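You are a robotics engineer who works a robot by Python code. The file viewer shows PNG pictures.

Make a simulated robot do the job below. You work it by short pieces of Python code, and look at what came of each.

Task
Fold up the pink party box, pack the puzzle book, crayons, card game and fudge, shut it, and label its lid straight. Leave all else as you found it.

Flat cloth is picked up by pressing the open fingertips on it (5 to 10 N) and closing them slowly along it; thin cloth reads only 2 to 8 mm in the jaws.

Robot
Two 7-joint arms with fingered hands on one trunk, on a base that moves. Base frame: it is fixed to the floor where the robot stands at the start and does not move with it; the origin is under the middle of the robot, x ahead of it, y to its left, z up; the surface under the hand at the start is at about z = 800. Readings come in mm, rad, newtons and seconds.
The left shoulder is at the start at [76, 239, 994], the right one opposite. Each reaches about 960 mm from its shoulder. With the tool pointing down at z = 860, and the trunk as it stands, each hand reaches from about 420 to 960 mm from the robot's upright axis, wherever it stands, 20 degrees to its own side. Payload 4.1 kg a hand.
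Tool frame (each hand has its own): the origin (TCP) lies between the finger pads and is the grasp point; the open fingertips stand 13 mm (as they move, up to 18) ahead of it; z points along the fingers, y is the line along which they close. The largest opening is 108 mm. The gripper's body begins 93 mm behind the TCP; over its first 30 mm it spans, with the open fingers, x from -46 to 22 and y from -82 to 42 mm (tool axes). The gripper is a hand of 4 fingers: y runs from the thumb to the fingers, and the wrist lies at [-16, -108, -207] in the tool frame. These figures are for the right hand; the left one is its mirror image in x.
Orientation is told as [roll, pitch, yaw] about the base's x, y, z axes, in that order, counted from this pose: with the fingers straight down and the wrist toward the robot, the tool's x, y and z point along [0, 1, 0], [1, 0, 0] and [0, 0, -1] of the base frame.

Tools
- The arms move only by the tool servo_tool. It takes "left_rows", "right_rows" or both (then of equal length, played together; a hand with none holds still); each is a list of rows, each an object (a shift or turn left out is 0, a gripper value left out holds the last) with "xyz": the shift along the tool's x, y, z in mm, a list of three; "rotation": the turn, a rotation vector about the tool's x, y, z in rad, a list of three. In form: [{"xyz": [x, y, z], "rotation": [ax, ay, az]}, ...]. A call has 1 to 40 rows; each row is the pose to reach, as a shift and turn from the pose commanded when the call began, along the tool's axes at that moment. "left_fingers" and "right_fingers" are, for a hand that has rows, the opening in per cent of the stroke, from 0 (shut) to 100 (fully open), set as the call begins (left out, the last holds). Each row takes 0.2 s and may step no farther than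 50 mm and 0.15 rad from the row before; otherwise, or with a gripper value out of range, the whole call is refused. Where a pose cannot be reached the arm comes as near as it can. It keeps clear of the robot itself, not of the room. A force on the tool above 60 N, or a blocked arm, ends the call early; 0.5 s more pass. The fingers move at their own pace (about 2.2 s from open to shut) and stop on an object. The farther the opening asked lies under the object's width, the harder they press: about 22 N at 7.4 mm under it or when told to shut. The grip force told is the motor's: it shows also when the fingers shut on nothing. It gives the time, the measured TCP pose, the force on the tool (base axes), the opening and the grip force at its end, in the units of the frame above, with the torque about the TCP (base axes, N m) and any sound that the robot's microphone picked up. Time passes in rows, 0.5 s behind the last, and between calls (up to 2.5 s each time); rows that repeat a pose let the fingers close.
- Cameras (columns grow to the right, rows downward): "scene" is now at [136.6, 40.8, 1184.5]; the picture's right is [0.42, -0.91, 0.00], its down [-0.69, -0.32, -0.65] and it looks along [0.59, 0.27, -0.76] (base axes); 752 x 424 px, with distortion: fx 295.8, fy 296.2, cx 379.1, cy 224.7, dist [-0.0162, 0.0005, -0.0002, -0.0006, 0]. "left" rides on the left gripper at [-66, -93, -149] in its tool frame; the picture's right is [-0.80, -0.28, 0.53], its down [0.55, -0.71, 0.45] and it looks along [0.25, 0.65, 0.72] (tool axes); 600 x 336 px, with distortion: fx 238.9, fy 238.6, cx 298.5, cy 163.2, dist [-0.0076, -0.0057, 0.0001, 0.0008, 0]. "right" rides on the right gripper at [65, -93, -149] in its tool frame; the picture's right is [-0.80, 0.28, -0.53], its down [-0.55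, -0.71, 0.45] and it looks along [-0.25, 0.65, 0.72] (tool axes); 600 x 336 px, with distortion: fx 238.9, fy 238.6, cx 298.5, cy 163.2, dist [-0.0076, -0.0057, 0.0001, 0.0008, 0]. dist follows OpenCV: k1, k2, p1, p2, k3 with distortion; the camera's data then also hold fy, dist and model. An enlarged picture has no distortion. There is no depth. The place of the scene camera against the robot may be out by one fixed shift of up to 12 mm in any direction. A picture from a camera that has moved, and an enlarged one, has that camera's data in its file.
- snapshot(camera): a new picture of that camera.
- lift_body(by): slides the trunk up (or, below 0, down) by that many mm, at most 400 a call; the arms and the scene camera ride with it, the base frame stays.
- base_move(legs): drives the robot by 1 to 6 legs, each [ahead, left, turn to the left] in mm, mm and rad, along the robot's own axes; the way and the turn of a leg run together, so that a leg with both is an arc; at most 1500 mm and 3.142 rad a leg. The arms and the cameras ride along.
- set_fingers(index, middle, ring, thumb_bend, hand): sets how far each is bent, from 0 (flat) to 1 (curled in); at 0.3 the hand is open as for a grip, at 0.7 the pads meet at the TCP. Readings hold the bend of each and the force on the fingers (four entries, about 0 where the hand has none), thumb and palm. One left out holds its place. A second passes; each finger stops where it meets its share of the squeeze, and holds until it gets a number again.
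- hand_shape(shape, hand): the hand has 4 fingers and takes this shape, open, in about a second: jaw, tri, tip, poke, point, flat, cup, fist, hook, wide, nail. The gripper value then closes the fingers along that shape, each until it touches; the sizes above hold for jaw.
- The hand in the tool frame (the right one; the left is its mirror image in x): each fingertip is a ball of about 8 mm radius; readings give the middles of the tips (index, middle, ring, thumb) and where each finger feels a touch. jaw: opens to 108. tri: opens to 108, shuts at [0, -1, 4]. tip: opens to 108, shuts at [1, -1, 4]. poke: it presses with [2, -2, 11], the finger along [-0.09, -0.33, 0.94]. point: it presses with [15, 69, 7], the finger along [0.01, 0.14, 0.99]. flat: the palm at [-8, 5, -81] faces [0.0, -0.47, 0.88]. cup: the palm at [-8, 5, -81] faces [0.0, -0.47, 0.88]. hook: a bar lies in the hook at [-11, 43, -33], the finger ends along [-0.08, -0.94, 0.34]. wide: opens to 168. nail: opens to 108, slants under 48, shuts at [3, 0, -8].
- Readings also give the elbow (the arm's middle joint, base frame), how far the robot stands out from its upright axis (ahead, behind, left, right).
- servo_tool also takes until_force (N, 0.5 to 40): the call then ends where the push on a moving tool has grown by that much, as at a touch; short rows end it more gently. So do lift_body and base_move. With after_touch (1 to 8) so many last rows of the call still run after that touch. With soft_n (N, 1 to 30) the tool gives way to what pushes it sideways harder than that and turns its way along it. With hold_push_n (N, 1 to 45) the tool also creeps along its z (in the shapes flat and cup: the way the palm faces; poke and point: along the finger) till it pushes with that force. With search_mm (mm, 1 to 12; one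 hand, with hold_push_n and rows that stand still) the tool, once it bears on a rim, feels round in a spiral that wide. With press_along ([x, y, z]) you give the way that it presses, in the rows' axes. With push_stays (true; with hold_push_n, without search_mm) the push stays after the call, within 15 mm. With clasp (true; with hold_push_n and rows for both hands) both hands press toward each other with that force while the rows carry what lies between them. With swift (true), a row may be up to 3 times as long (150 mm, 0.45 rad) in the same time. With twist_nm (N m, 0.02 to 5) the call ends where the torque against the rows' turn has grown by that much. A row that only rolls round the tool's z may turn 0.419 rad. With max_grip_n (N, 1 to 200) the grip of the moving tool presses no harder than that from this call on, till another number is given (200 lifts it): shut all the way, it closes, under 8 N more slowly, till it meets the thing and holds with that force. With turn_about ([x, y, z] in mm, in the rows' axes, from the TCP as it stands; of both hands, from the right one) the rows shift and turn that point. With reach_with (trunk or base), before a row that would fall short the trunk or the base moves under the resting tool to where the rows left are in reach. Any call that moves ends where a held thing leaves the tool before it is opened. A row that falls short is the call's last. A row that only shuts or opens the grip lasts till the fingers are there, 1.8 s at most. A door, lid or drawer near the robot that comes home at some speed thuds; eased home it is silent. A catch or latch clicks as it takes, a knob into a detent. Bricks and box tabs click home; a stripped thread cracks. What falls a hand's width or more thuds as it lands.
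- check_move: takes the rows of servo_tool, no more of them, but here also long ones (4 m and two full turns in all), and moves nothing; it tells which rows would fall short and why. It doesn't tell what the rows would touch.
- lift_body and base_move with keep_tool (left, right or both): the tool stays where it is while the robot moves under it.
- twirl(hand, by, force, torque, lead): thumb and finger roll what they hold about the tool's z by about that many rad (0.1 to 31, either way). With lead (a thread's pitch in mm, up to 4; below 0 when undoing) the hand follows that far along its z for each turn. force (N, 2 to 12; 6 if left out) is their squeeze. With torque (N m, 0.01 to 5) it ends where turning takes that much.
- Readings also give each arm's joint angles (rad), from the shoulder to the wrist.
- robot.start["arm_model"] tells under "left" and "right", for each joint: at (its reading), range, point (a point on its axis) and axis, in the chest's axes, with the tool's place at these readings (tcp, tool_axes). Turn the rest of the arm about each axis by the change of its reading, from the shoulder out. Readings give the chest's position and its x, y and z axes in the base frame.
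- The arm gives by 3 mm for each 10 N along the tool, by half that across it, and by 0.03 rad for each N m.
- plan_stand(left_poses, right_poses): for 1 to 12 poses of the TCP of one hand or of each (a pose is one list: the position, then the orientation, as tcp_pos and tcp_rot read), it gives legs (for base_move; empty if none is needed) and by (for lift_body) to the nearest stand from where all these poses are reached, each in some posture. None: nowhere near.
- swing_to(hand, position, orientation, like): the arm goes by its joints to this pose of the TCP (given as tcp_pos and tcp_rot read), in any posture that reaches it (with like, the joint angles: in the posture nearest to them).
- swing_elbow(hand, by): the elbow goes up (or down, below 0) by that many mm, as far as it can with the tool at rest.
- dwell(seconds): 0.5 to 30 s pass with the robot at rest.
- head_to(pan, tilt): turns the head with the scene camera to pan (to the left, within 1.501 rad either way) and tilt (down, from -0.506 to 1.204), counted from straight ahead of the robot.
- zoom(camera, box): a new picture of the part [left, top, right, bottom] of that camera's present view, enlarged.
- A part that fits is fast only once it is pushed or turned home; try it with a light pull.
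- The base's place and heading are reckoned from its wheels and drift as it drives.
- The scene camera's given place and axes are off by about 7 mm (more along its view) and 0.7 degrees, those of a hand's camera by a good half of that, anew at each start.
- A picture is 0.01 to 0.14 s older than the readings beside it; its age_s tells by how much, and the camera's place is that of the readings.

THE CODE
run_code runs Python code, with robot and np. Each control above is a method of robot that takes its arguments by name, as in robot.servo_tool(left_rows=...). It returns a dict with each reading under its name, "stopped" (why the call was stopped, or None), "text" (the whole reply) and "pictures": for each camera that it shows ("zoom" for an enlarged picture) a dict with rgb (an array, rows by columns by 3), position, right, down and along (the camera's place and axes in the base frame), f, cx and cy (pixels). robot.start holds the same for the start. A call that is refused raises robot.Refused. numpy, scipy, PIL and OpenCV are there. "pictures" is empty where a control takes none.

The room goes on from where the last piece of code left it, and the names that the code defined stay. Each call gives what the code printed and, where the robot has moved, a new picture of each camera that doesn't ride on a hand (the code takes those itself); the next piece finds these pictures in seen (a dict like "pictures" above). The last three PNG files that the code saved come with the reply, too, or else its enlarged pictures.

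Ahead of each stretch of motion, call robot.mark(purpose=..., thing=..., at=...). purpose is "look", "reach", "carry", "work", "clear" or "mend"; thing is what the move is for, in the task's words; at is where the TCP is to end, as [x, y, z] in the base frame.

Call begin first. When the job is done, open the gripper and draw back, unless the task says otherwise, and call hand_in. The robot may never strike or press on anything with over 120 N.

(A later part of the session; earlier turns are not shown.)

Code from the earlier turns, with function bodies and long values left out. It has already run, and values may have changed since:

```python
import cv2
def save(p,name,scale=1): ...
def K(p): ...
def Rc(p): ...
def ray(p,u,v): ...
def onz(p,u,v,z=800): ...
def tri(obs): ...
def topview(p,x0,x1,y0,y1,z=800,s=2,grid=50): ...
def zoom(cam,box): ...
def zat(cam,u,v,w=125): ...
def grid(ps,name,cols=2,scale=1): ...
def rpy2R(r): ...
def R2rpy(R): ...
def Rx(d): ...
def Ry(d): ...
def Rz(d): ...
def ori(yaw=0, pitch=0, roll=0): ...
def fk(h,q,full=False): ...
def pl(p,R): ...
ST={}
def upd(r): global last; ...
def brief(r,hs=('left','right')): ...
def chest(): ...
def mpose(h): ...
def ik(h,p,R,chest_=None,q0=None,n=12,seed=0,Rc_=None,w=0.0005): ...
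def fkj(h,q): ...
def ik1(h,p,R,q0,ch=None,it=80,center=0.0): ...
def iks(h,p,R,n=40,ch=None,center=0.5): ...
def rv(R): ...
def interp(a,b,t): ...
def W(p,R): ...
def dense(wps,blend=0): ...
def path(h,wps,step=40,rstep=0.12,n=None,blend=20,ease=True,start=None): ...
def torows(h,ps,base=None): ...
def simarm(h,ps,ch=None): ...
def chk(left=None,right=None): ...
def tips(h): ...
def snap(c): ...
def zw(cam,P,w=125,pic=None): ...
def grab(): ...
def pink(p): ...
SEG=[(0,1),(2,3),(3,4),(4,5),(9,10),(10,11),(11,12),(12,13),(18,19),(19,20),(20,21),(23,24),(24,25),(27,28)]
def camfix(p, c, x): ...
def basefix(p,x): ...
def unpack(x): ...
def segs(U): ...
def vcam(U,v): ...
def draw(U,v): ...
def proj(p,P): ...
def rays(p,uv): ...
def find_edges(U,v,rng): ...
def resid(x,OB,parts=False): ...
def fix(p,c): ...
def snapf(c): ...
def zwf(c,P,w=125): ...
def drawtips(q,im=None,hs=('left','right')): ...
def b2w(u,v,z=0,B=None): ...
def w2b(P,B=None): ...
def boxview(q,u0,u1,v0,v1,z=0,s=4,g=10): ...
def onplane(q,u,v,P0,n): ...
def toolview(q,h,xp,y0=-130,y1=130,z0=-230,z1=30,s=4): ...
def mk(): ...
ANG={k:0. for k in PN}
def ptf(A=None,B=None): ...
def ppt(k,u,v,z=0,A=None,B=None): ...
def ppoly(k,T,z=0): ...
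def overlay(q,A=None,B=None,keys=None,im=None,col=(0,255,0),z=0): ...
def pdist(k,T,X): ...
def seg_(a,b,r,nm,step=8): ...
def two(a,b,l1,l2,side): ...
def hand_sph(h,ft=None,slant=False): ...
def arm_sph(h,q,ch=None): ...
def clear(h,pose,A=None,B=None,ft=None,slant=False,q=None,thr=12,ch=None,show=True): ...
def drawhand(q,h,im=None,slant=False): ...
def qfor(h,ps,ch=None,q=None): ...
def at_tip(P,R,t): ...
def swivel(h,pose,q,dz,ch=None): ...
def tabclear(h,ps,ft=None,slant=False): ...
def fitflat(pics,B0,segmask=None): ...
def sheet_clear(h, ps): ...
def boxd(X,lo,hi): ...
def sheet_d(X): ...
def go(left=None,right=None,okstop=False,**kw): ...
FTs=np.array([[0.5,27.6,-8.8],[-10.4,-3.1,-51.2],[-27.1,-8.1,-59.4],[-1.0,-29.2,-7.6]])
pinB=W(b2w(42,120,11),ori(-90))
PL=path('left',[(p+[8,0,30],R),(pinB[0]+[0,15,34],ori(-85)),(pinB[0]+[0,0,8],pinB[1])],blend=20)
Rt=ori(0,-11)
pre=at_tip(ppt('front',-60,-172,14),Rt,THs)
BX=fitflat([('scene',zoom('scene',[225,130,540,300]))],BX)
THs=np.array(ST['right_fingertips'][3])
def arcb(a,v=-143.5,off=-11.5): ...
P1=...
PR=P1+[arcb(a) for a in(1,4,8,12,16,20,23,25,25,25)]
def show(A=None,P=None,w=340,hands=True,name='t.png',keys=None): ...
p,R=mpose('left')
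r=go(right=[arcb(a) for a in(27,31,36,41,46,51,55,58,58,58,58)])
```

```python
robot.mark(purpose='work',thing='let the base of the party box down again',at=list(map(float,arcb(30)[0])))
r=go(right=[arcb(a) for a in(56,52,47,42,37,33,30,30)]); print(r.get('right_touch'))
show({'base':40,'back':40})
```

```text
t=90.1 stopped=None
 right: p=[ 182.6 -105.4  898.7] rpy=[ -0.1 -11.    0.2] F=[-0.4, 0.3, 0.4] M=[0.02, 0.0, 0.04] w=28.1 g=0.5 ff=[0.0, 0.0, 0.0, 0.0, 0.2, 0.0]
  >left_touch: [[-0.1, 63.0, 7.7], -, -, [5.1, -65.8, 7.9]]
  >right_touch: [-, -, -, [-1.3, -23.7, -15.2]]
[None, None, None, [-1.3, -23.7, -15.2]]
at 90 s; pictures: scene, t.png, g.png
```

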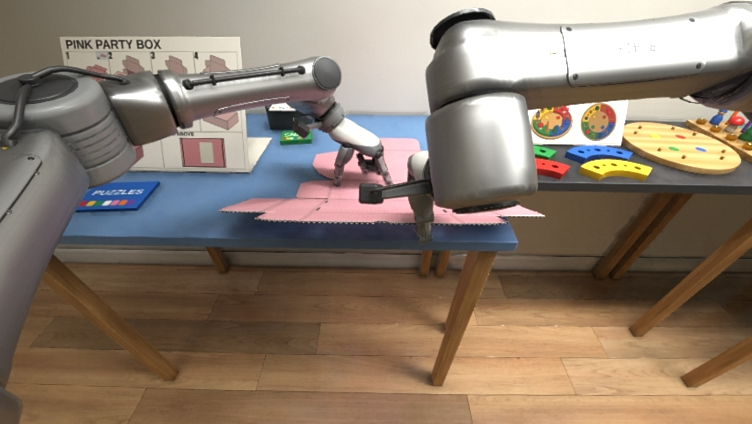

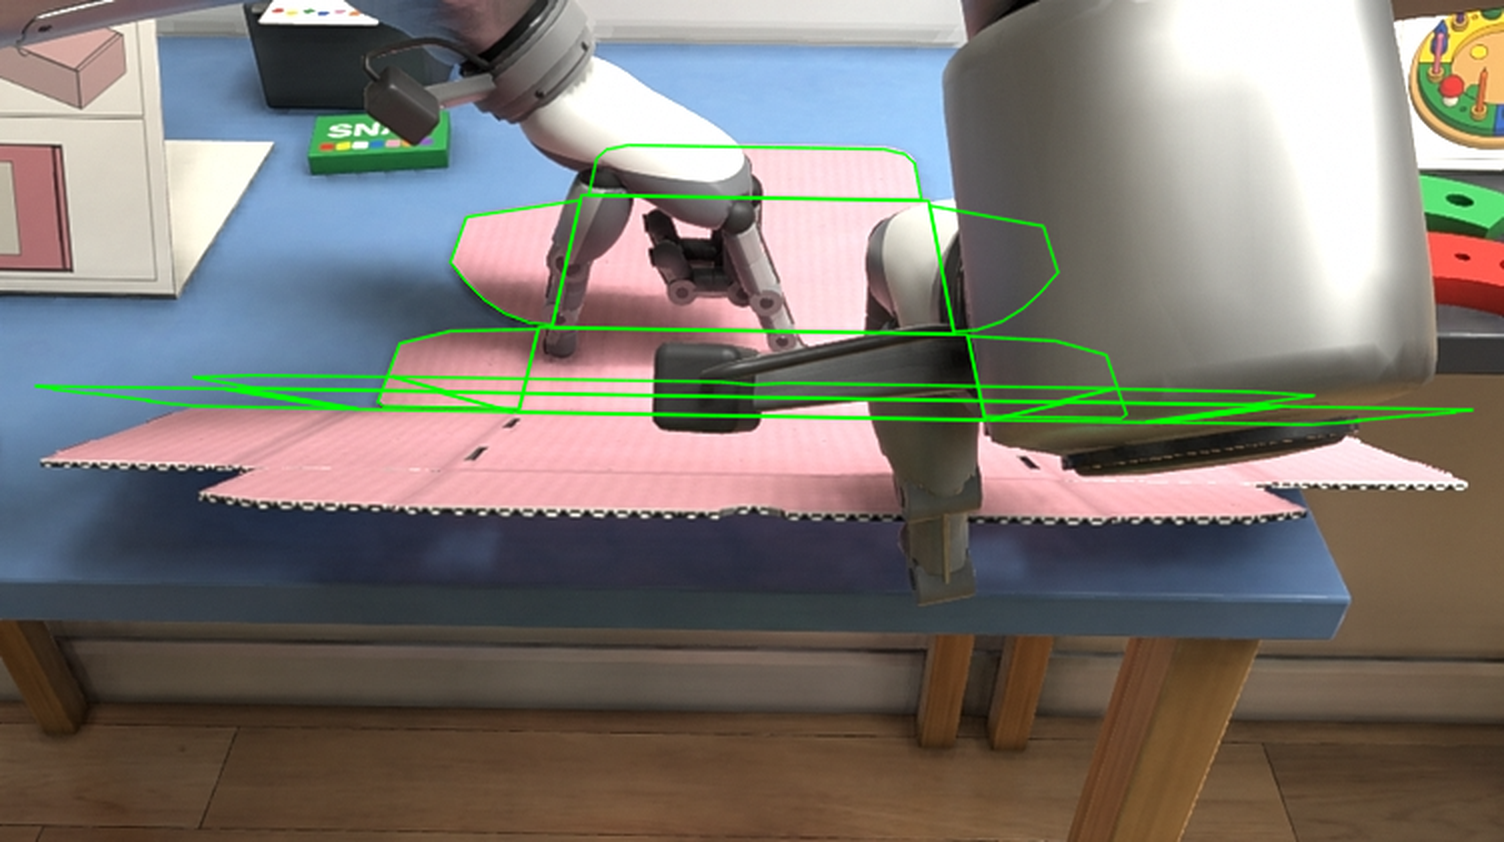

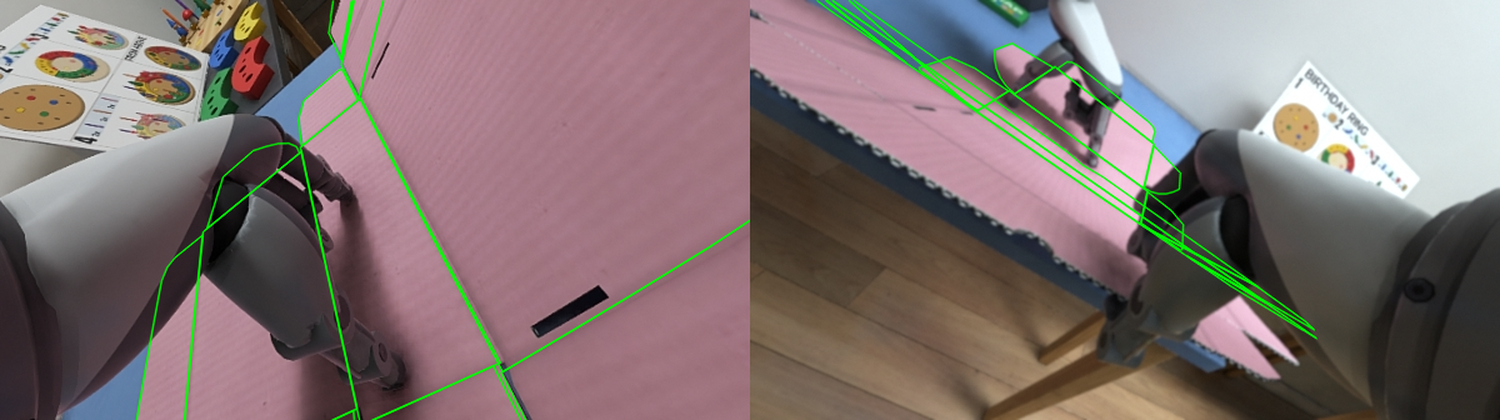

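```python
def pinpose(h,u,v,yaw,lean,ft=None,z=7.5):
    ft=np.array(ST[h+'_fingertips'] if ft is None else ft); a,b=ft[0],ft[3]; mid=(a+b)/2
    R=ori(yaw,0,lean)
    return at_tip(b2w(u,v,z),R,mid)
FLo=np.array([[-0.5,60,3.2],[8.5,-4.1,-50.5],[27.1,-7.9,-59.2],[7.3,-61,2.2]])
best=[]
for yaw in(-90,-75,-60):
  for lean in(-10,-15,-20,-25,-30):
    for v in(-10,0,10,20):
        pp=pinpose('left',25,v,yaw,lean,FLo)
        o=ik1('left',*pp,ST['left_joint angles'])
        c=[k for k in clear('left',pp,A={'front':88,'back':110,'lid':15},ft=FLo,q=o[0],thr=40,show=False) if k[1] not in('base','table') and not(k[2].endswith('tip') and k[1] in('oL','oR'))]
        best.append((c[0][0],yaw,lean,v,round(o[3],2),c[:3]))
best.sort(reverse=True)
for b in best[:8]: print(b)
print(ori(-90,0,-20))
```

```text
(-12.9, -90, -25, 10, 0.42, [(-12.9, 'lid', 'thumb'), (-10.7, 'lid', 'index'), (-10.3, 'back', 'ring')])
(-13.0, -75, -30, 20, 0.41, [(-13.0, 'lid', 'thumb'), (-11.1, 'back', 'thumb'), (-10.5, 'back', 'ring')])
(-13.1, -60, -25, 0, 0.61, [(-13.1, 'lid', 'thumb'), (-10.5, 'lid', 'palm'), (-10.0, 'back', 'ring')])
(-13.1, -90, -30, 0, 0.37, [(-13.1, 'lid', 'thumb'), (-8.9, 'lid', 'palm'), (-8.4, 'back', 'ring')])
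(-13.4, -90, -20, 20, 0.48, [(-13.4, 'lid', 'thumb'), (-10.5, 'back', 'thumb'), (-10.0, 'lid', 'middle')])
(-13.5, -60, -30, 20, 0.5, [(-13.5, 'lid', 'thumb'), (-13.1, 'dL', 'cam'), (-11.0, 'lid', 'cam')])
(-13.6, -60, -20, 10, 0.65, [(-13.6, 'lid', 'thumb'), (-13.1, 'tuck', 'fore'), (-13.1, 'tuck', 'wr')])
(-13.7, -60, -20, 20, 0.69, [(-13.7, 'lid', 'thumb'), (-12.8, 'lid', 'cam'), (-10.5, 'tuck', 'cam')])
[[ 0.94  0.   -0.34]
 [ 0.   -1.   -0.  ]
 [-0.34  0.   -0.94]]
at 90 s; pictures: none, as the robot has not moved
```

```python
for AA in({'front':88,'back':110,'lid':15},{'front':0,'back':110,'lid':15},{'front':88,'back':110,'lid':0}):
  best=[]
  for yaw in(-100,-90,-75,-60):
    for lean in(10,15,20,25,30,35):
      for v in(-20,-10,0,10,20):
        pp=pinpose('left',25,v,yaw,lean,FLo)
        o=ik1('left',*pp,ST['left_joint angles'])
        c=[k for k in clear('left',pp,A=AA,ft=FLo,q=o[0],thr=60,show=False) if k[1] not in('base','table') and not(k[2].endswith('tip') and k[1] in('oL','oR'))]
        best.append((c[0][0],yaw,lean,v,round(o[3],2),c[:3]))
  best.sort(reverse=True); print(AA)
  for b in best[:5]: print(b)
```

```text
{'front': 88, 'back': 110, 'lid': 15}
(11.8, -75, 25, -10, 0.22, [(11.8, 'front', 'thumb'), (12.3, 'tuck', 'wr'), (12.4, 'front', 'palm')])
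(11.4, -75, 30, 0, 0.22, [(11.4, 'front', 'palm'), (13.8, 'front', 'thumb'), (14.4, 'lid', 'palm')])
(10.1, -75, 35, 10, 0.22, [(10.1, 'front', 'palm'), (14.7, 'front', 'thumb'), (14.9, 'lid', 'palm')])
(9.6, -90, 35, 20, 0.28, [(9.6, 'tuck', 'wr'), (10.0, 'lid', 'wrist'), (10.6, 'tuck', 'wrist')])
(8.3, -60, 30, 0, 0.21, [(8.3, 'lid', 'palm'), (8.8, 'front', 'thumb'), (14.2, 'lid', 'ring')])
{'front': 0, 'back': 110, 'lid': 15}
(34.4, -90, 35, -20, 0.16, [(34.4, 'front', 'index'), (35.8, 'oL', 'thumb'), (37.7, 'front', 'index_tip')])
(32.3, -90, 35, -10, 0.19, [(32.3, 'tuck', 'wr'), (34.6, 'lid', 'wrist'), (34.7, 'tuck', 'wrist')])
(31.5, -75, 35, -20, 0.13, [(31.5, 'front', 'thumb_tip'), (32.2, 'front', 'thumb'), (39.4, 'lid', 'palm')])
(31.2, -75, 35, -10, 0.16, [(31.2, 'lid', 'palm'), (38.6, 'lid', 'ring'), (38.7, 'front', 'thumb')])
(30.8, -75, 30, -20, 0.16, [(30.8, 'lid', 'palm'), (32.7, 'front', 'thumb_tip'), (34.4, 'front', 'thumb')])
{'front': 88, 'back': 110, 'lid': 0}
(20.4, -75, 25, 0, 0.25, [(20.4, 'front', 'palm'), (21.3, 'front', 'thumb'), (23.5, 'lid', 'palm')])
(19.6, -75, 30, 10, 0.25, [(19.6, 'front', 'palm'), (22.9, 'front', 'thumb'), (23.0, 'lid', 'palm')])
(19.3, -90, 25, 10, 0.31, [(19.3, 'lid', 'palm'), (22.4, 'lid', 'wrist'), (23.2, 'front', 'palm')])
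(19.2, -90, 30, 20, 0.31, [(19.2, 'lid', 'palm'), (22.0, 'back', 'ring'), (22.1, 'lid', 'ring')])
(18.8, -75, 20, -10, 0.25, [(18.8, 'front', 'thumb'), (21.2, 'front', 'palm'), (24.1, 'lid', 'palm')])
at 90 s; pictures: none, as the robot has not moved
```

```python
pinA=pinpose('left',25,5,-85,0,FLo)
p,R=mpose('left')
PL=path('left',[(p+[0,0,50],R),(pinA[0]+[10,0,62],pinA[1]),(pinA[0]+[0,0,42],pinA[1])],step=25,blend=15)
angs=[30,30,29,27,24,20,15,10,5,1,-3,-5]
PR=[at_tip(ppt('front',np.interp(a,[-5,20],[-72,-60]),-143.5,-11.5,A={'base':a}),Rt,THs) for a in angs]
print(len(PL),len(PR))
robot.mark(purpose='reach',thing='base of the party box',at=list(map(float,pinA[0])))
r=go(PL,PR)
show({'base':0,'back':25},hands=False)
```

```text
9 12
t=92.8 stopped=None
 left: p=[276.5 -24.7 848.3] rpy=[ -0.3  -0.3 -84.9] F=[-0.3, 0.0, 0.3] M=[0.0, 0.04, 0.0] w=101.4 g=0.1 ff=[0.0, 0.1, 0.0, 0.1, 0.0, 0.0]
 right: p=[ 162.4 -119.6  769.2] rpy=[ -0.2 -10.9   0.2] F=[0.2, 1.1, 1.7] M=[0.01, -0.02, 0.03] w=28.2 g=1.2 ff=[0.0, 2.0, 0.0, 0.0, 0.0, 0.0]
  >right_touch: [-, [-10.9, 8.5, -25.3], -, -]
at 94 s; pictures: scene, t.png
```

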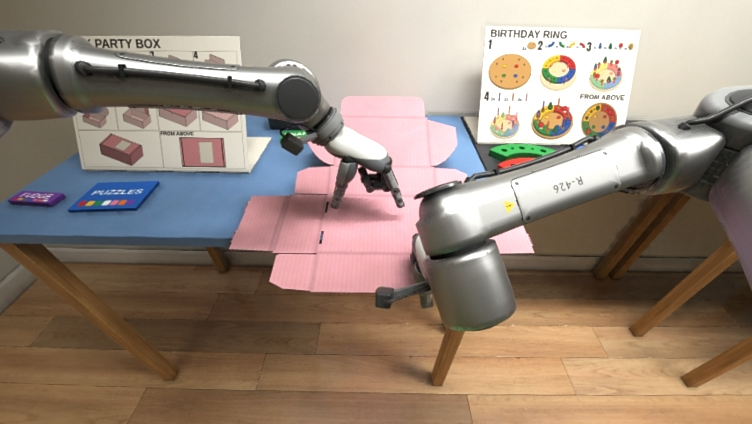

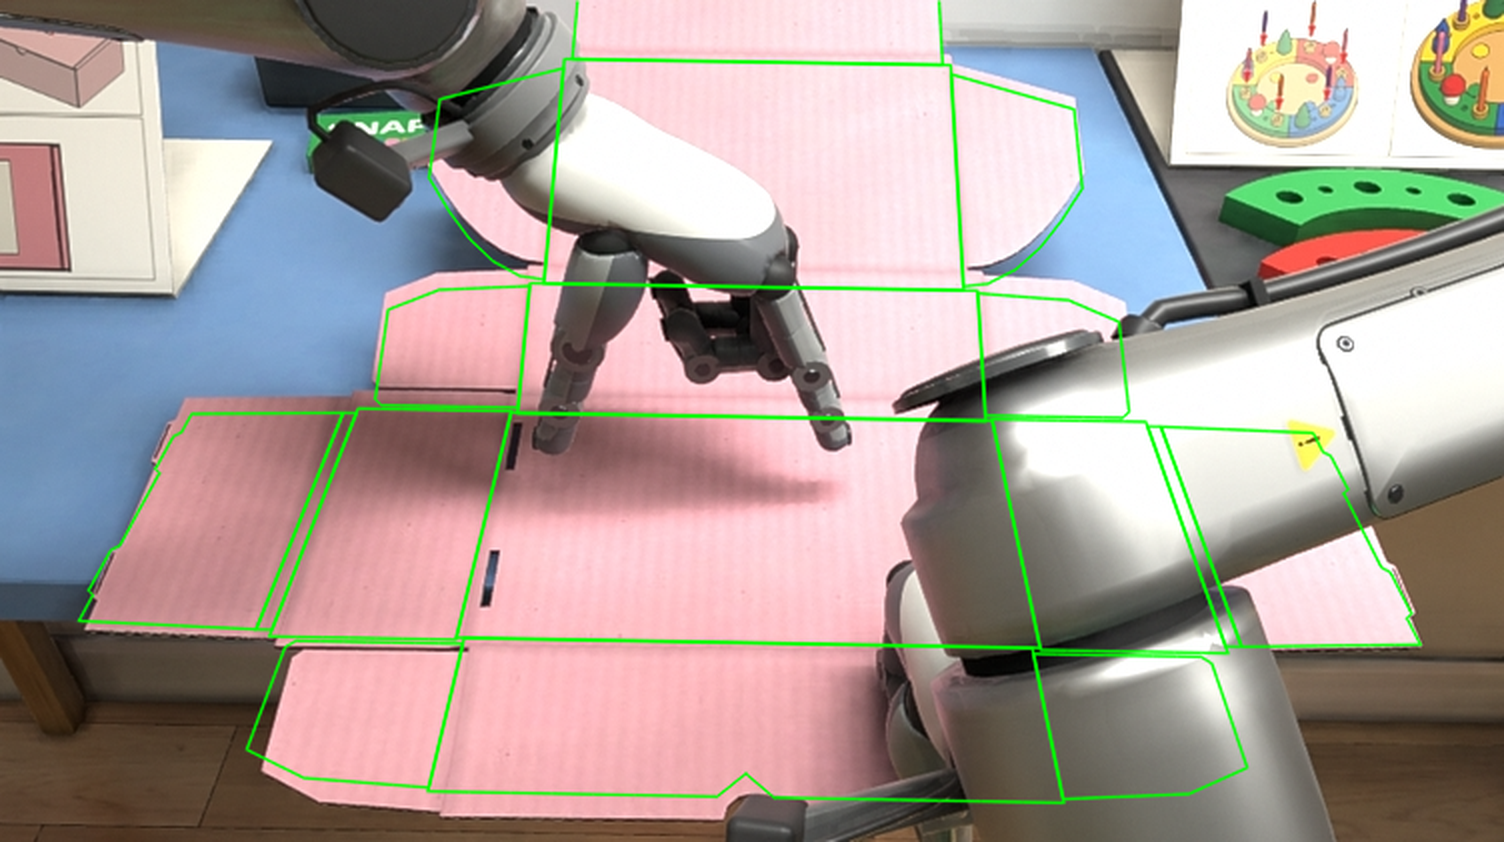

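```python
p,R=mpose('right')
PL=path('left',[(pinA[0]+[0,0,9],pinA[1])],n=4,blend=0)
robot.mark(purpose='work',thing='hold the base of the party box down',at=list(map(float,pinA[0])))
r=go(PL,path('right',[(p+[0,0,14],R)],n=3,blend=0))
r=go(left=path('left',[(pinA[0]+[0,0,-8],pinA[1])],step=4,ease=False,blend=0),until_force=4)
p,R=mpose('left')
r=go(left=[(p,R)]*4,hold_push_n=17,push_stays=True); print(tips('left'),r['left_elbow']); brief(r,['right'])
nS=len(SEG)+8
flatmask=lambda i:(i%nS) not in (8,9,10,11,12,13)
BX=fitflat([('scene',zoom('scene',[225,130,540,300])),('left',snap('left')),('right',snap('right'))],BX,flatmask)
show({'back':22})
```

```text
t=96.0 stopped=None
 left: p=[275.8 -26.2 821.9] rpy=[  0.2   0.3 -85. ] F=[-0.2, -0.4, -0.2] M=[0.04, -0.01, 0.0] w=101.4 g=0.1 ff=[0.0, 0.1, 0.0, 0.0, 0.1, 0.0]
 right: p=[ 162.7 -121.6  781.8] rpy=[ -0.1 -10.8   0.2] F=[-0.9, 0.1, 1.1] M=[0.01, 0.0, -0.02] w=28.2 g=0.0 ff=[0.0, 0.1, 0.0, 0.0, 0.0, 0.0]
t=98.0 stopped=stopped in row 5 (left hand): the force on the tool changed by as much as was asked; the commanded pose now lies on the row's line, as far along as the tool got
 left: p=[275.7 -25.5 813.5] rpy=[  0.2  -0.4 -84.9] F=[0.9, -0.1, 1.6] M=[0.0, 0.03, -0.03] w=100.4 g=0.0 ff=[0.6, 0.0, 0.1, 0.1, 0.8, 0.0]
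  >left_touch: [[-0.2, 60.7, 9.7], -, -, [6.2, -61.5, 9.1]]
t=99.6 stopped=None
 left: p=[276.  -29.3 810.3] rpy=[  0.5  -0.7 -85. ] F=[-1.2, 0.1, 15.7] M=[-0.21, -0.01, -0.02] w=98.5 g=0.1 ff=[9.6, 0.1, 0.0, 0.0, 6.2, 0.0]
  >left_mean force: [-0.95, 0.88, 12.77]
  >left_touch: [[-3.2, 63.5, 9.5], -, -, [7.6, -66.4, 7.1]]
  >right_mean force: [0.17, 0.07, 0.11]
[[281.46 -89.3  807.18]
 [283.6  -23.86 860.82]
 [301.71 -18.36 869.63]
 [277.96  34.7  808.94]] [97.4, 362.9, 1104.8]
t=99.6 stopped=None
 right: p=[ 160.9 -120.8  781.5] rpy=[ -0.1 -10.9   0.2] F=[0.0, -0.1, 0.1] M=[0.01, -0.01, 0.02] w=28.2 g=0.1 ff=[0.1, 0.0, 0.0, 0.1, 0.0, 0.0]
  >left_mean force: [-0.95, 0.88, 12.77]
  >left_touch: [[-3.2, 63.5, 9.5], -, -, [7.6, -66.4, 7.1]]
  >right_mean force: [0.17, 0.07, 0.11]
pose [273.99 -51.79] -0.71 n 47 med 0.13
at 105 s; pictures: scene, t.png, g.png
```

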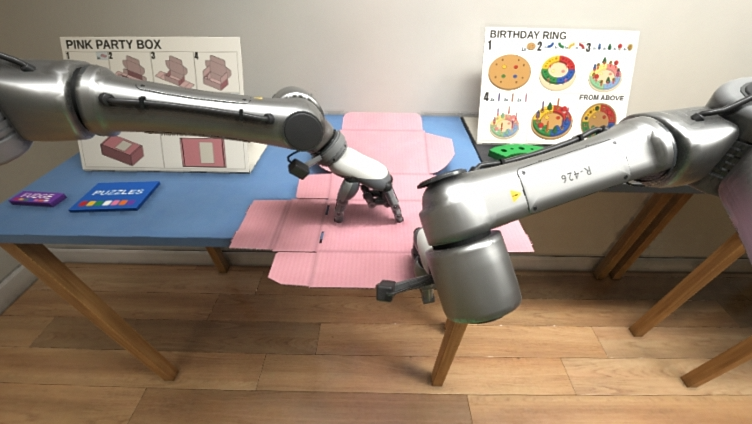

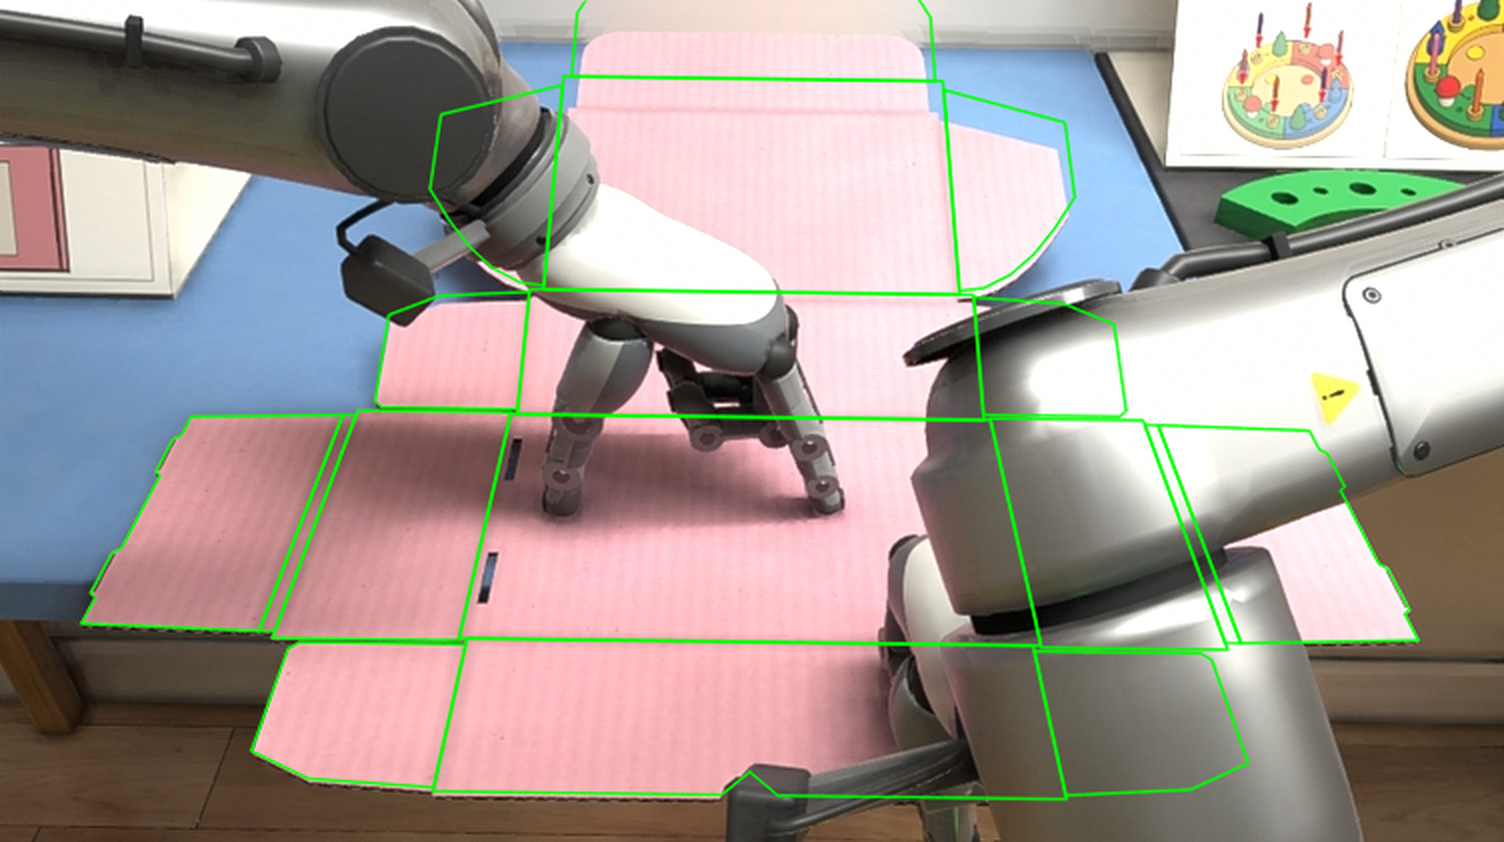

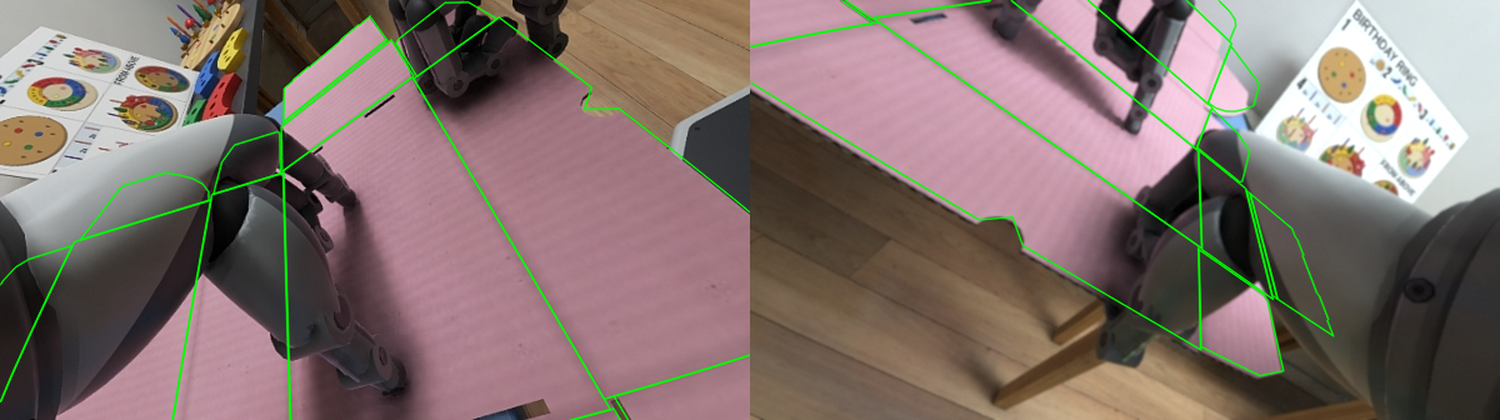

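```python
def arcf(a,v=-143.5,off=-10.0,u=-72): return at_tip(ppt('front',u,v,off,A={'front':a}),Rt,THs)
for a in(60,90,116,130): clear('right',arcf(a),A={'front':a,'back':18},slant=True)
clear('left',mpose('left'),A={'front':125,'back':18},thr=25)
robot.mark(purpose='work',thing='fold the front wall up',at=list(map(float,arcf(116)[0])))
r=go(right=[arcf(a) for a in(0,5,12,21,31,42,54,66,78,90,100,108,113,116,116,116)]); print(r.get('right_touch'),r['right_fingertips'][3])
show({'front':112,'back':18,'lid':-2})
```

```text
[(0.2, 'front', 'thumb_tip'), (10.2, 'front', 'index'), (10.9, 'front', 'index_tip')]
    [(0.2, 'front', 'thumb_tip'), (10.1, 'front', 'index'), (10.8, 'front', 'index_tip')]
    [(0.2, 'front', 'thumb_tip')]
    [(0.1, 'front', 'thumb_tip')]
    [(-4.6, 'base', 'index_tip'), (-3.1, 'base', 'thumb_tip'), (-1.6, 'table', 'index_tip'), (-0.1, 'table', 'thumb_tip'), (11.2, 'base', 'index'), (14.2, 'table', 'index'), (19.0, 'front', 'index'), (20.0, 'front', 'thumb'), (24.4, 'base', 'thumb')]
t=108.7 stopped=None
 right: p=[ 246.6 -123.6  866.3] rpy=[ -0.1 -10.9   0.1] F=[-3.7, 0.4, -0.7] M=[-0.05, 0.02, 0.01] w=30.0 g=2.2 ff=[0.1, 0.0, 0.0, 0.0, 3.5, 0.0]
  >left_mean force: [0.89, -0.36, 17.48]
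  >left_touch: [[-2.8, 64.0, 8.5], -, -, [4.6, -68.1, 7.6]]
  >right_mean force: [-4.02, 0.82, -0.17]
  >right_touch: [-, -, -, [-6.8, -28.8, 0.9]]
[None, None, None, [-6.8, -28.8, 0.9]] [-2.9, -33.3, -7.9]
at 112 s; pictures: scene, t.png, g.png
```

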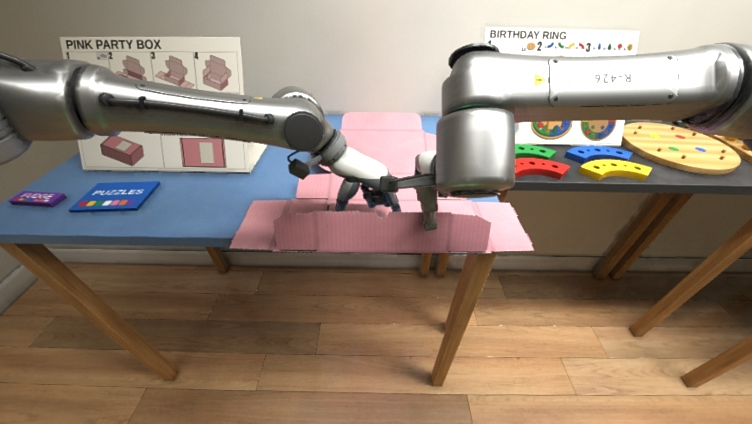

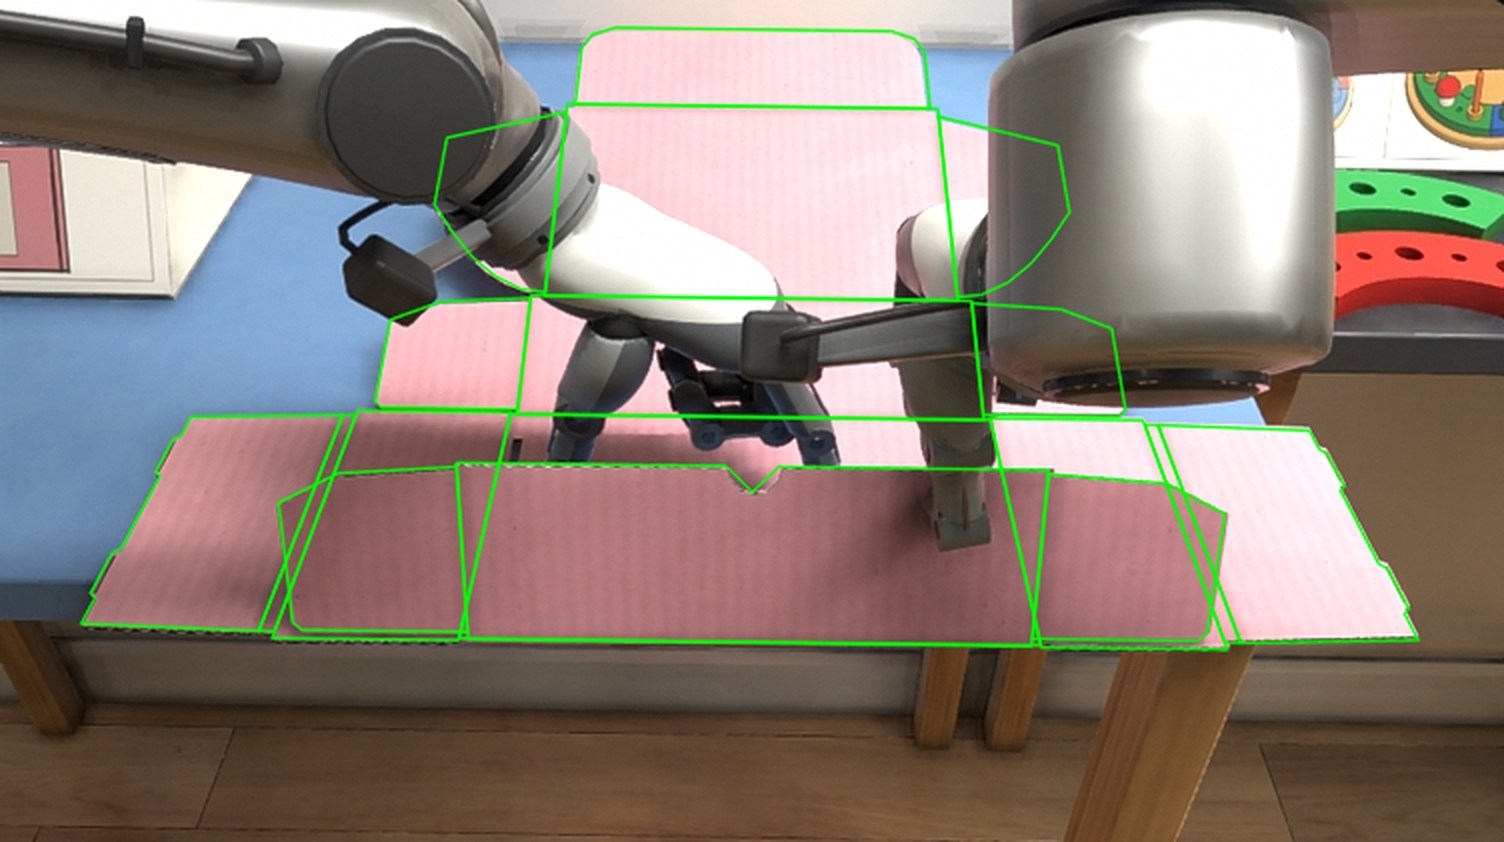

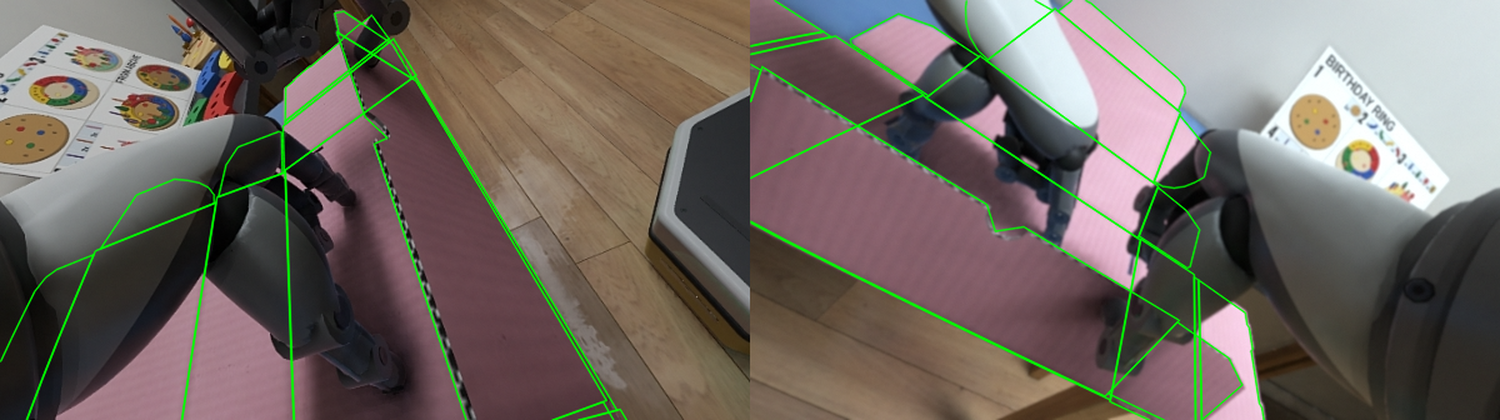

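```python
robot.mark(purpose='clear',thing='front wall of the party box',at=list(map(float,arcf(66)[0])))
r=go(right=[arcf(a) for a in(112,103,92,81,72,66)]); print(r.get('right_touch'))
show({'front':80,'back':18,'lid':-2})
```

```text
t=114.0 stopped=None
 right: p=[ 190.3 -121.8  854. ] rpy=[  0.1 -11.2  -0.3] F=[0.3, 0.8, -0.2] M=[0.0, 0.0, 0.02] w=28.2 g=0.1 ff=[0.0, 0.0, 0.0, 0.1, 0.1, 0.0]
  >left_touch: [[-1.8, 62.3, 10.1], -, -, [5.3, -67.7, 7.9]]
None
at 117 s; pictures: scene, t.png, g.png
```

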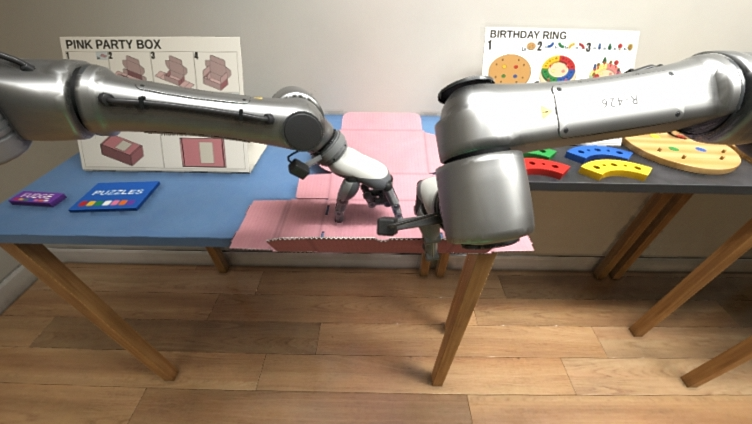

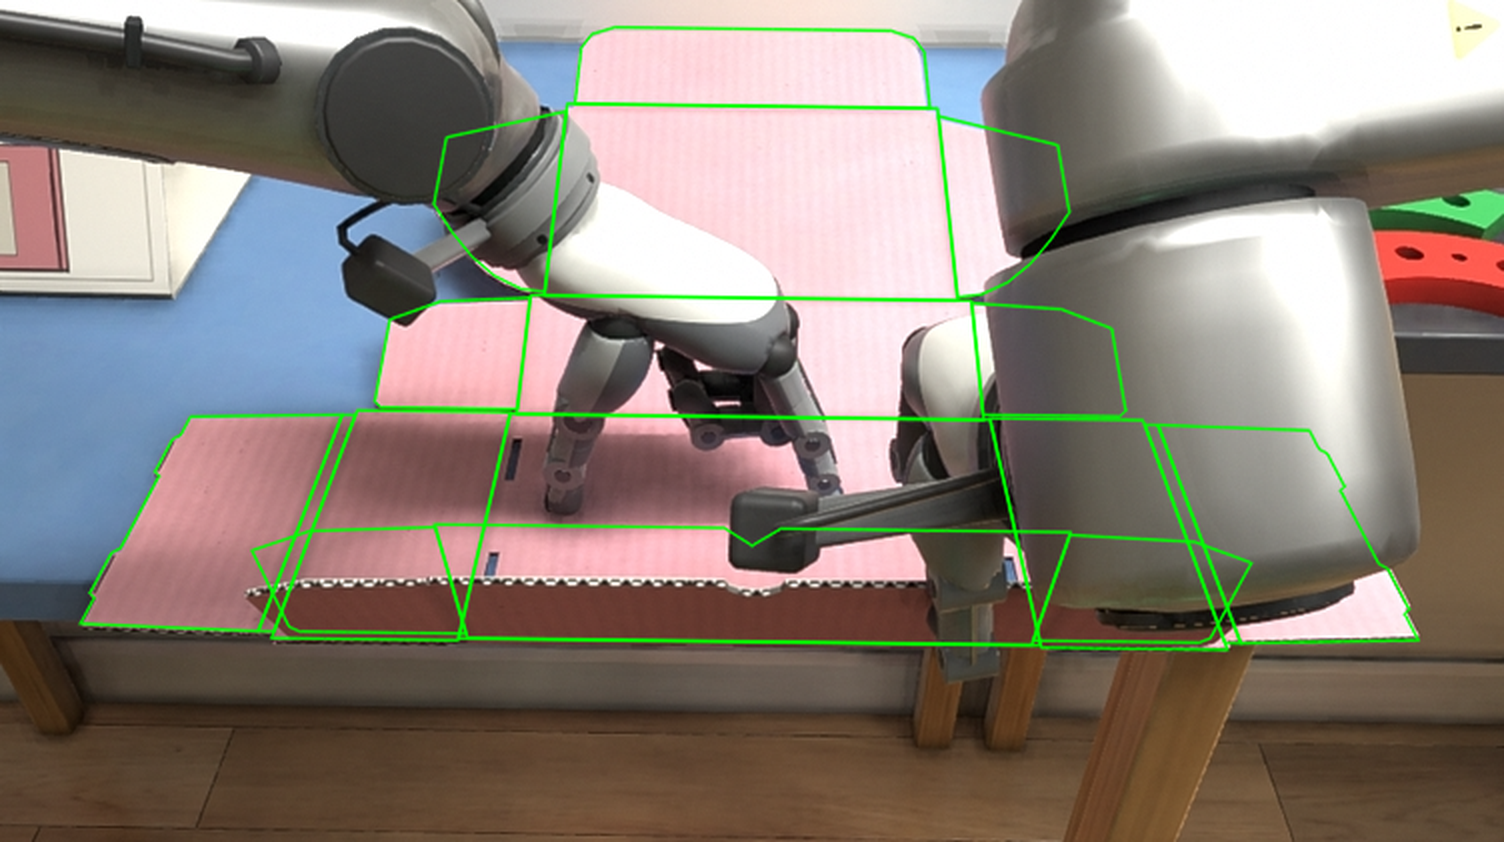

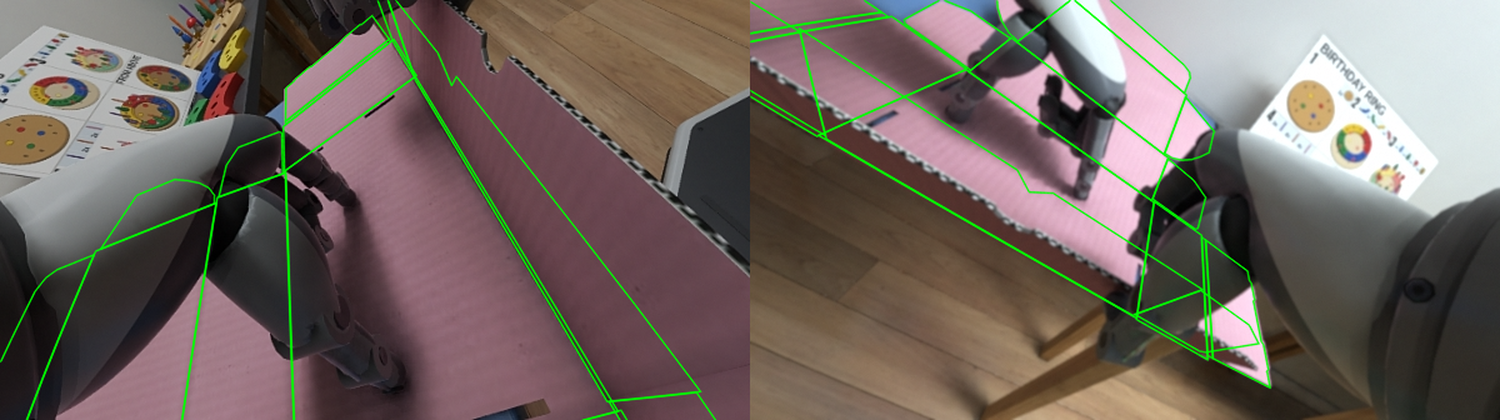

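```python
def gmag(q):
    if '_g' not in q:
        a=cv2.GaussianBlur(q['rgb'].astype(np.float32),(0,0),0.8)
        q['_g']=(np.stack([cv2.Sobel(a[...,c],cv2.CV_32F,1,0) for c in range(3)],-1),np.stack([cv2.Sobel(a[...,c],cv2.CV_32F,0,1) for c in range(3)],-1))
    return q['_g']
def escore(qs,keys,A,B=None):
    T=ptf(A,B); tot=0
    for q in qs:
        gx,gy=gmag(q); H,W_=gx.shape[:2]
        for k in keys:
            for z_ in(1.5,-1.5):
                P=ppoly(k,T,z_); 
                for a,b in zip(P[:-1],P[1:]):
                    n=max(2,int(np.linalg.norm(b-a)/3)); X=a+(b-a)*np.linspace(.03,.97,n)[:,None]; uv=proj(q,X)
                    ok=(uv[:,0]>1)&(uv[:,0]<W_-2)&(uv[:,1]>1)&(uv[:,1]<H-2)
                    if ok.sum()<2: continue
                    uv=uv[ok]; t=uv[-1]-uv[0]; t/=np.linalg.norm(t)+1e-9; m=uv.astype(np.float32)[None]
                    g=cv2.remap(gx,m[...,0],m[...,1],cv2.INTER_LINEAR)[0]*(-t[1])+cv2.remap(gy,m[...,0],m[...,1],cv2.INTER_LINEAR)[0]*t[0]
                    tot+=np.minimum(np.linalg.norm(g,axis=1),150).sum()
    return tot
def est(qs,k,lo,hi,keys=None,A=None,step=1.0,store=True):
    A=dict(A or {}); a=np.arange(lo,hi+.01,step); s=np.array([escore(qs,keys or [k],{**A,k:x}) for x in a]); i=int(np.argmax(s))
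    a2=np.arange(a[i]-step,a[i]+step+.01,step/4); s2=[escore(qs,keys or [k],{**A,k:x}) for x in a2]; b=float(a2[int(np.argmax(s2))])
    print(k,b,'peak/median',round(s.max()/np.median(s),2))
    if store: ANG[k]=b
    return b
def views(P=None,w=330): return [zwf('scene',b2w(0,20,40) if P is None else P,w),snapf('left'),snapf('right')]
qs=views()
est(qs,'front',40,100,['front','efL','efR']); est(qs,'back',5,30,['ebL','ebR']); est(qs,'lid',-10,10,['dR','tuck'])
print(ANG)
```

```text
front 63.75 peak/median 2.13
back 18.0 peak/median 1.26
lid -2.25 peak/median 2.38
{'base': 0.0, 'front': 63.75, 'back': 18.0, 'lid': -2.25, 'tuck': 0.0, 'efL': 0.0, 'ebL': 0.0, 'oL': 0.0, 'brL': 0.0, 'iL': 0.0, 'dL': 0.0, 'efR': 0.0, 'ebR': 0.0, 'oR': 0.0, 'brR': 0.0, 'iR': 0.0, 'dR': 0.0}
at 121 s; pictures: 243_zoom.png
```

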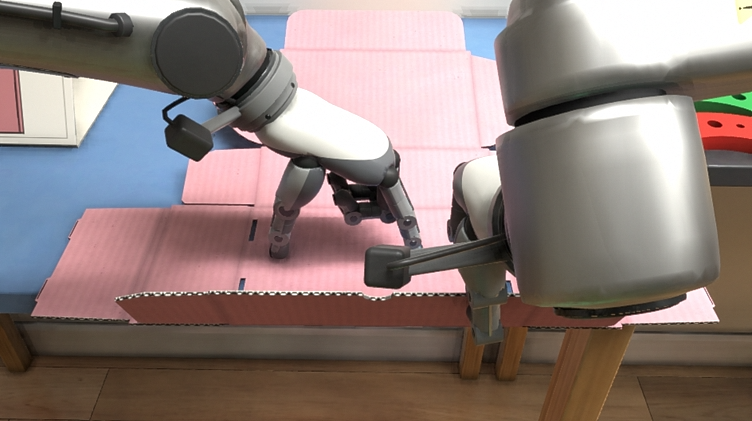

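```python
def pin(h,pose,N=16,hop=None,mark='hold the party box down',okz=8):
    p,R=mpose(h); wp=[]
    if hop is not None: wp=[(p+[0,0,hop],R),(pose[0]+[0,0,max(hop,okz)],pose[1])]
    kw={h:path(h,wp+[(pose[0]+[0,0,okz-2],pose[1])],step=20,blend=6)}
    robot.mark(purpose='reach',thing=mark,at=list(map(float,pose[0])))
    go(**kw,quiet=True,minc=-2)
    go(**{h:path(h,[(pose[0]+[0,0,-8],pose[1])],step=4,ease=False,blend=0)},until_force=4,quiet=True)
    p,R=mpose(h); robot.mark(purpose='work',thing=mark,at=list(map(float,p)))
    return go(**{h:[(p,R)]*4},hold_push_n=N,push_stays=True,press_along=[float(v) for v in R.T@[0,0,-1.]])
pinA=pinpose('left',25,33,-88,0,FLo)
clear('left',pinA,A={'front':150},ft=FLo,thr=30); clear('right',arcf(152,v=-141),A={'front':148},slant=True,thr=20)
r=pin('left',pinA,16,hop=9)
robot.mark(purpose='work',thing='over-fold the front wall',at=list(map(float,arcf(150,v=-141)[0])))
r=go(right=[arcf(a,v=-141) for a in(70,79,91,104,117,128,138,145,150,150,150)]); print(r.get('right_touch'),r['right_fingertips'][3])
qs=views(); est(qs,'front',120,160,['front','efL','efR']); show()
```

```text
[(-1.3, 'base', 'index_tip'), (-0.5, 'base', 'thumb_tip'), (1.7, 'table', 'index_tip'), (2.5, 'table', 'thumb_tip'), (15.0, 'base', 'index'), (18.0, 'table', 'index'), (26.3, 'oL', 'thumb_tip'), (26.9, 'front', 'index'), (27.0, 'base', 'thumb')]
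    [(-3.6, 'front', 'thumb_tip'), (17.5, 'front', 'index'), (18.1, 'front', 'thumb'), (18.2, 'front', 'index_tip')]
t=125.5 stopped=None
 left: p=[302.8 -27.1 810.5] rpy=[ -0.1  -0.2 -88. ] F=[-1.4, 1.1, 17.3] M=[-0.2, 0.01, -0.04] w=100.2 g=0.0 ff=[9.9, 0.0, 0.1, 0.0, 6.8, 0.0]
  >left_mean force: [-1.14, 0.55, 12.35]
  >left_touch: [[-2.1, 66.1, 8.9], -, -, [9.0, -61.9, 7.8]]
  >right_mean force: [-0.18, 0.1, -0.24]
t=128.2 stopped=None
 right: p=[ 274.9 -125.2  845.6] rpy=[  0.  -10.4   0.4] F=[-9.9, 0.7, 12.7] M=[-0.05, 0.43, -0.02] w=29.8 g=8.0 ff=[0.0, 0.0, 0.0, 0.0, 15.9, 0.0]
  >left_mean force: [1.47, -1.3, 15.46]
  >left_touch: [[-1.9, 65.0, 8.2], -, -, [5.3, -67.3, 7.5]]
  >right_mean force: [-9.58, 0.68, 12.17]
  >right_touch: [-, -, -, [-1.7, -31.9, 0.2]]
[None, None, None, [-1.7, -31.9, 0.2]] [-1.8, -34.8, -10.5]
front 128.25 peak/median 1.3
at 134 s; pictures: scene, t.png, g.png
```

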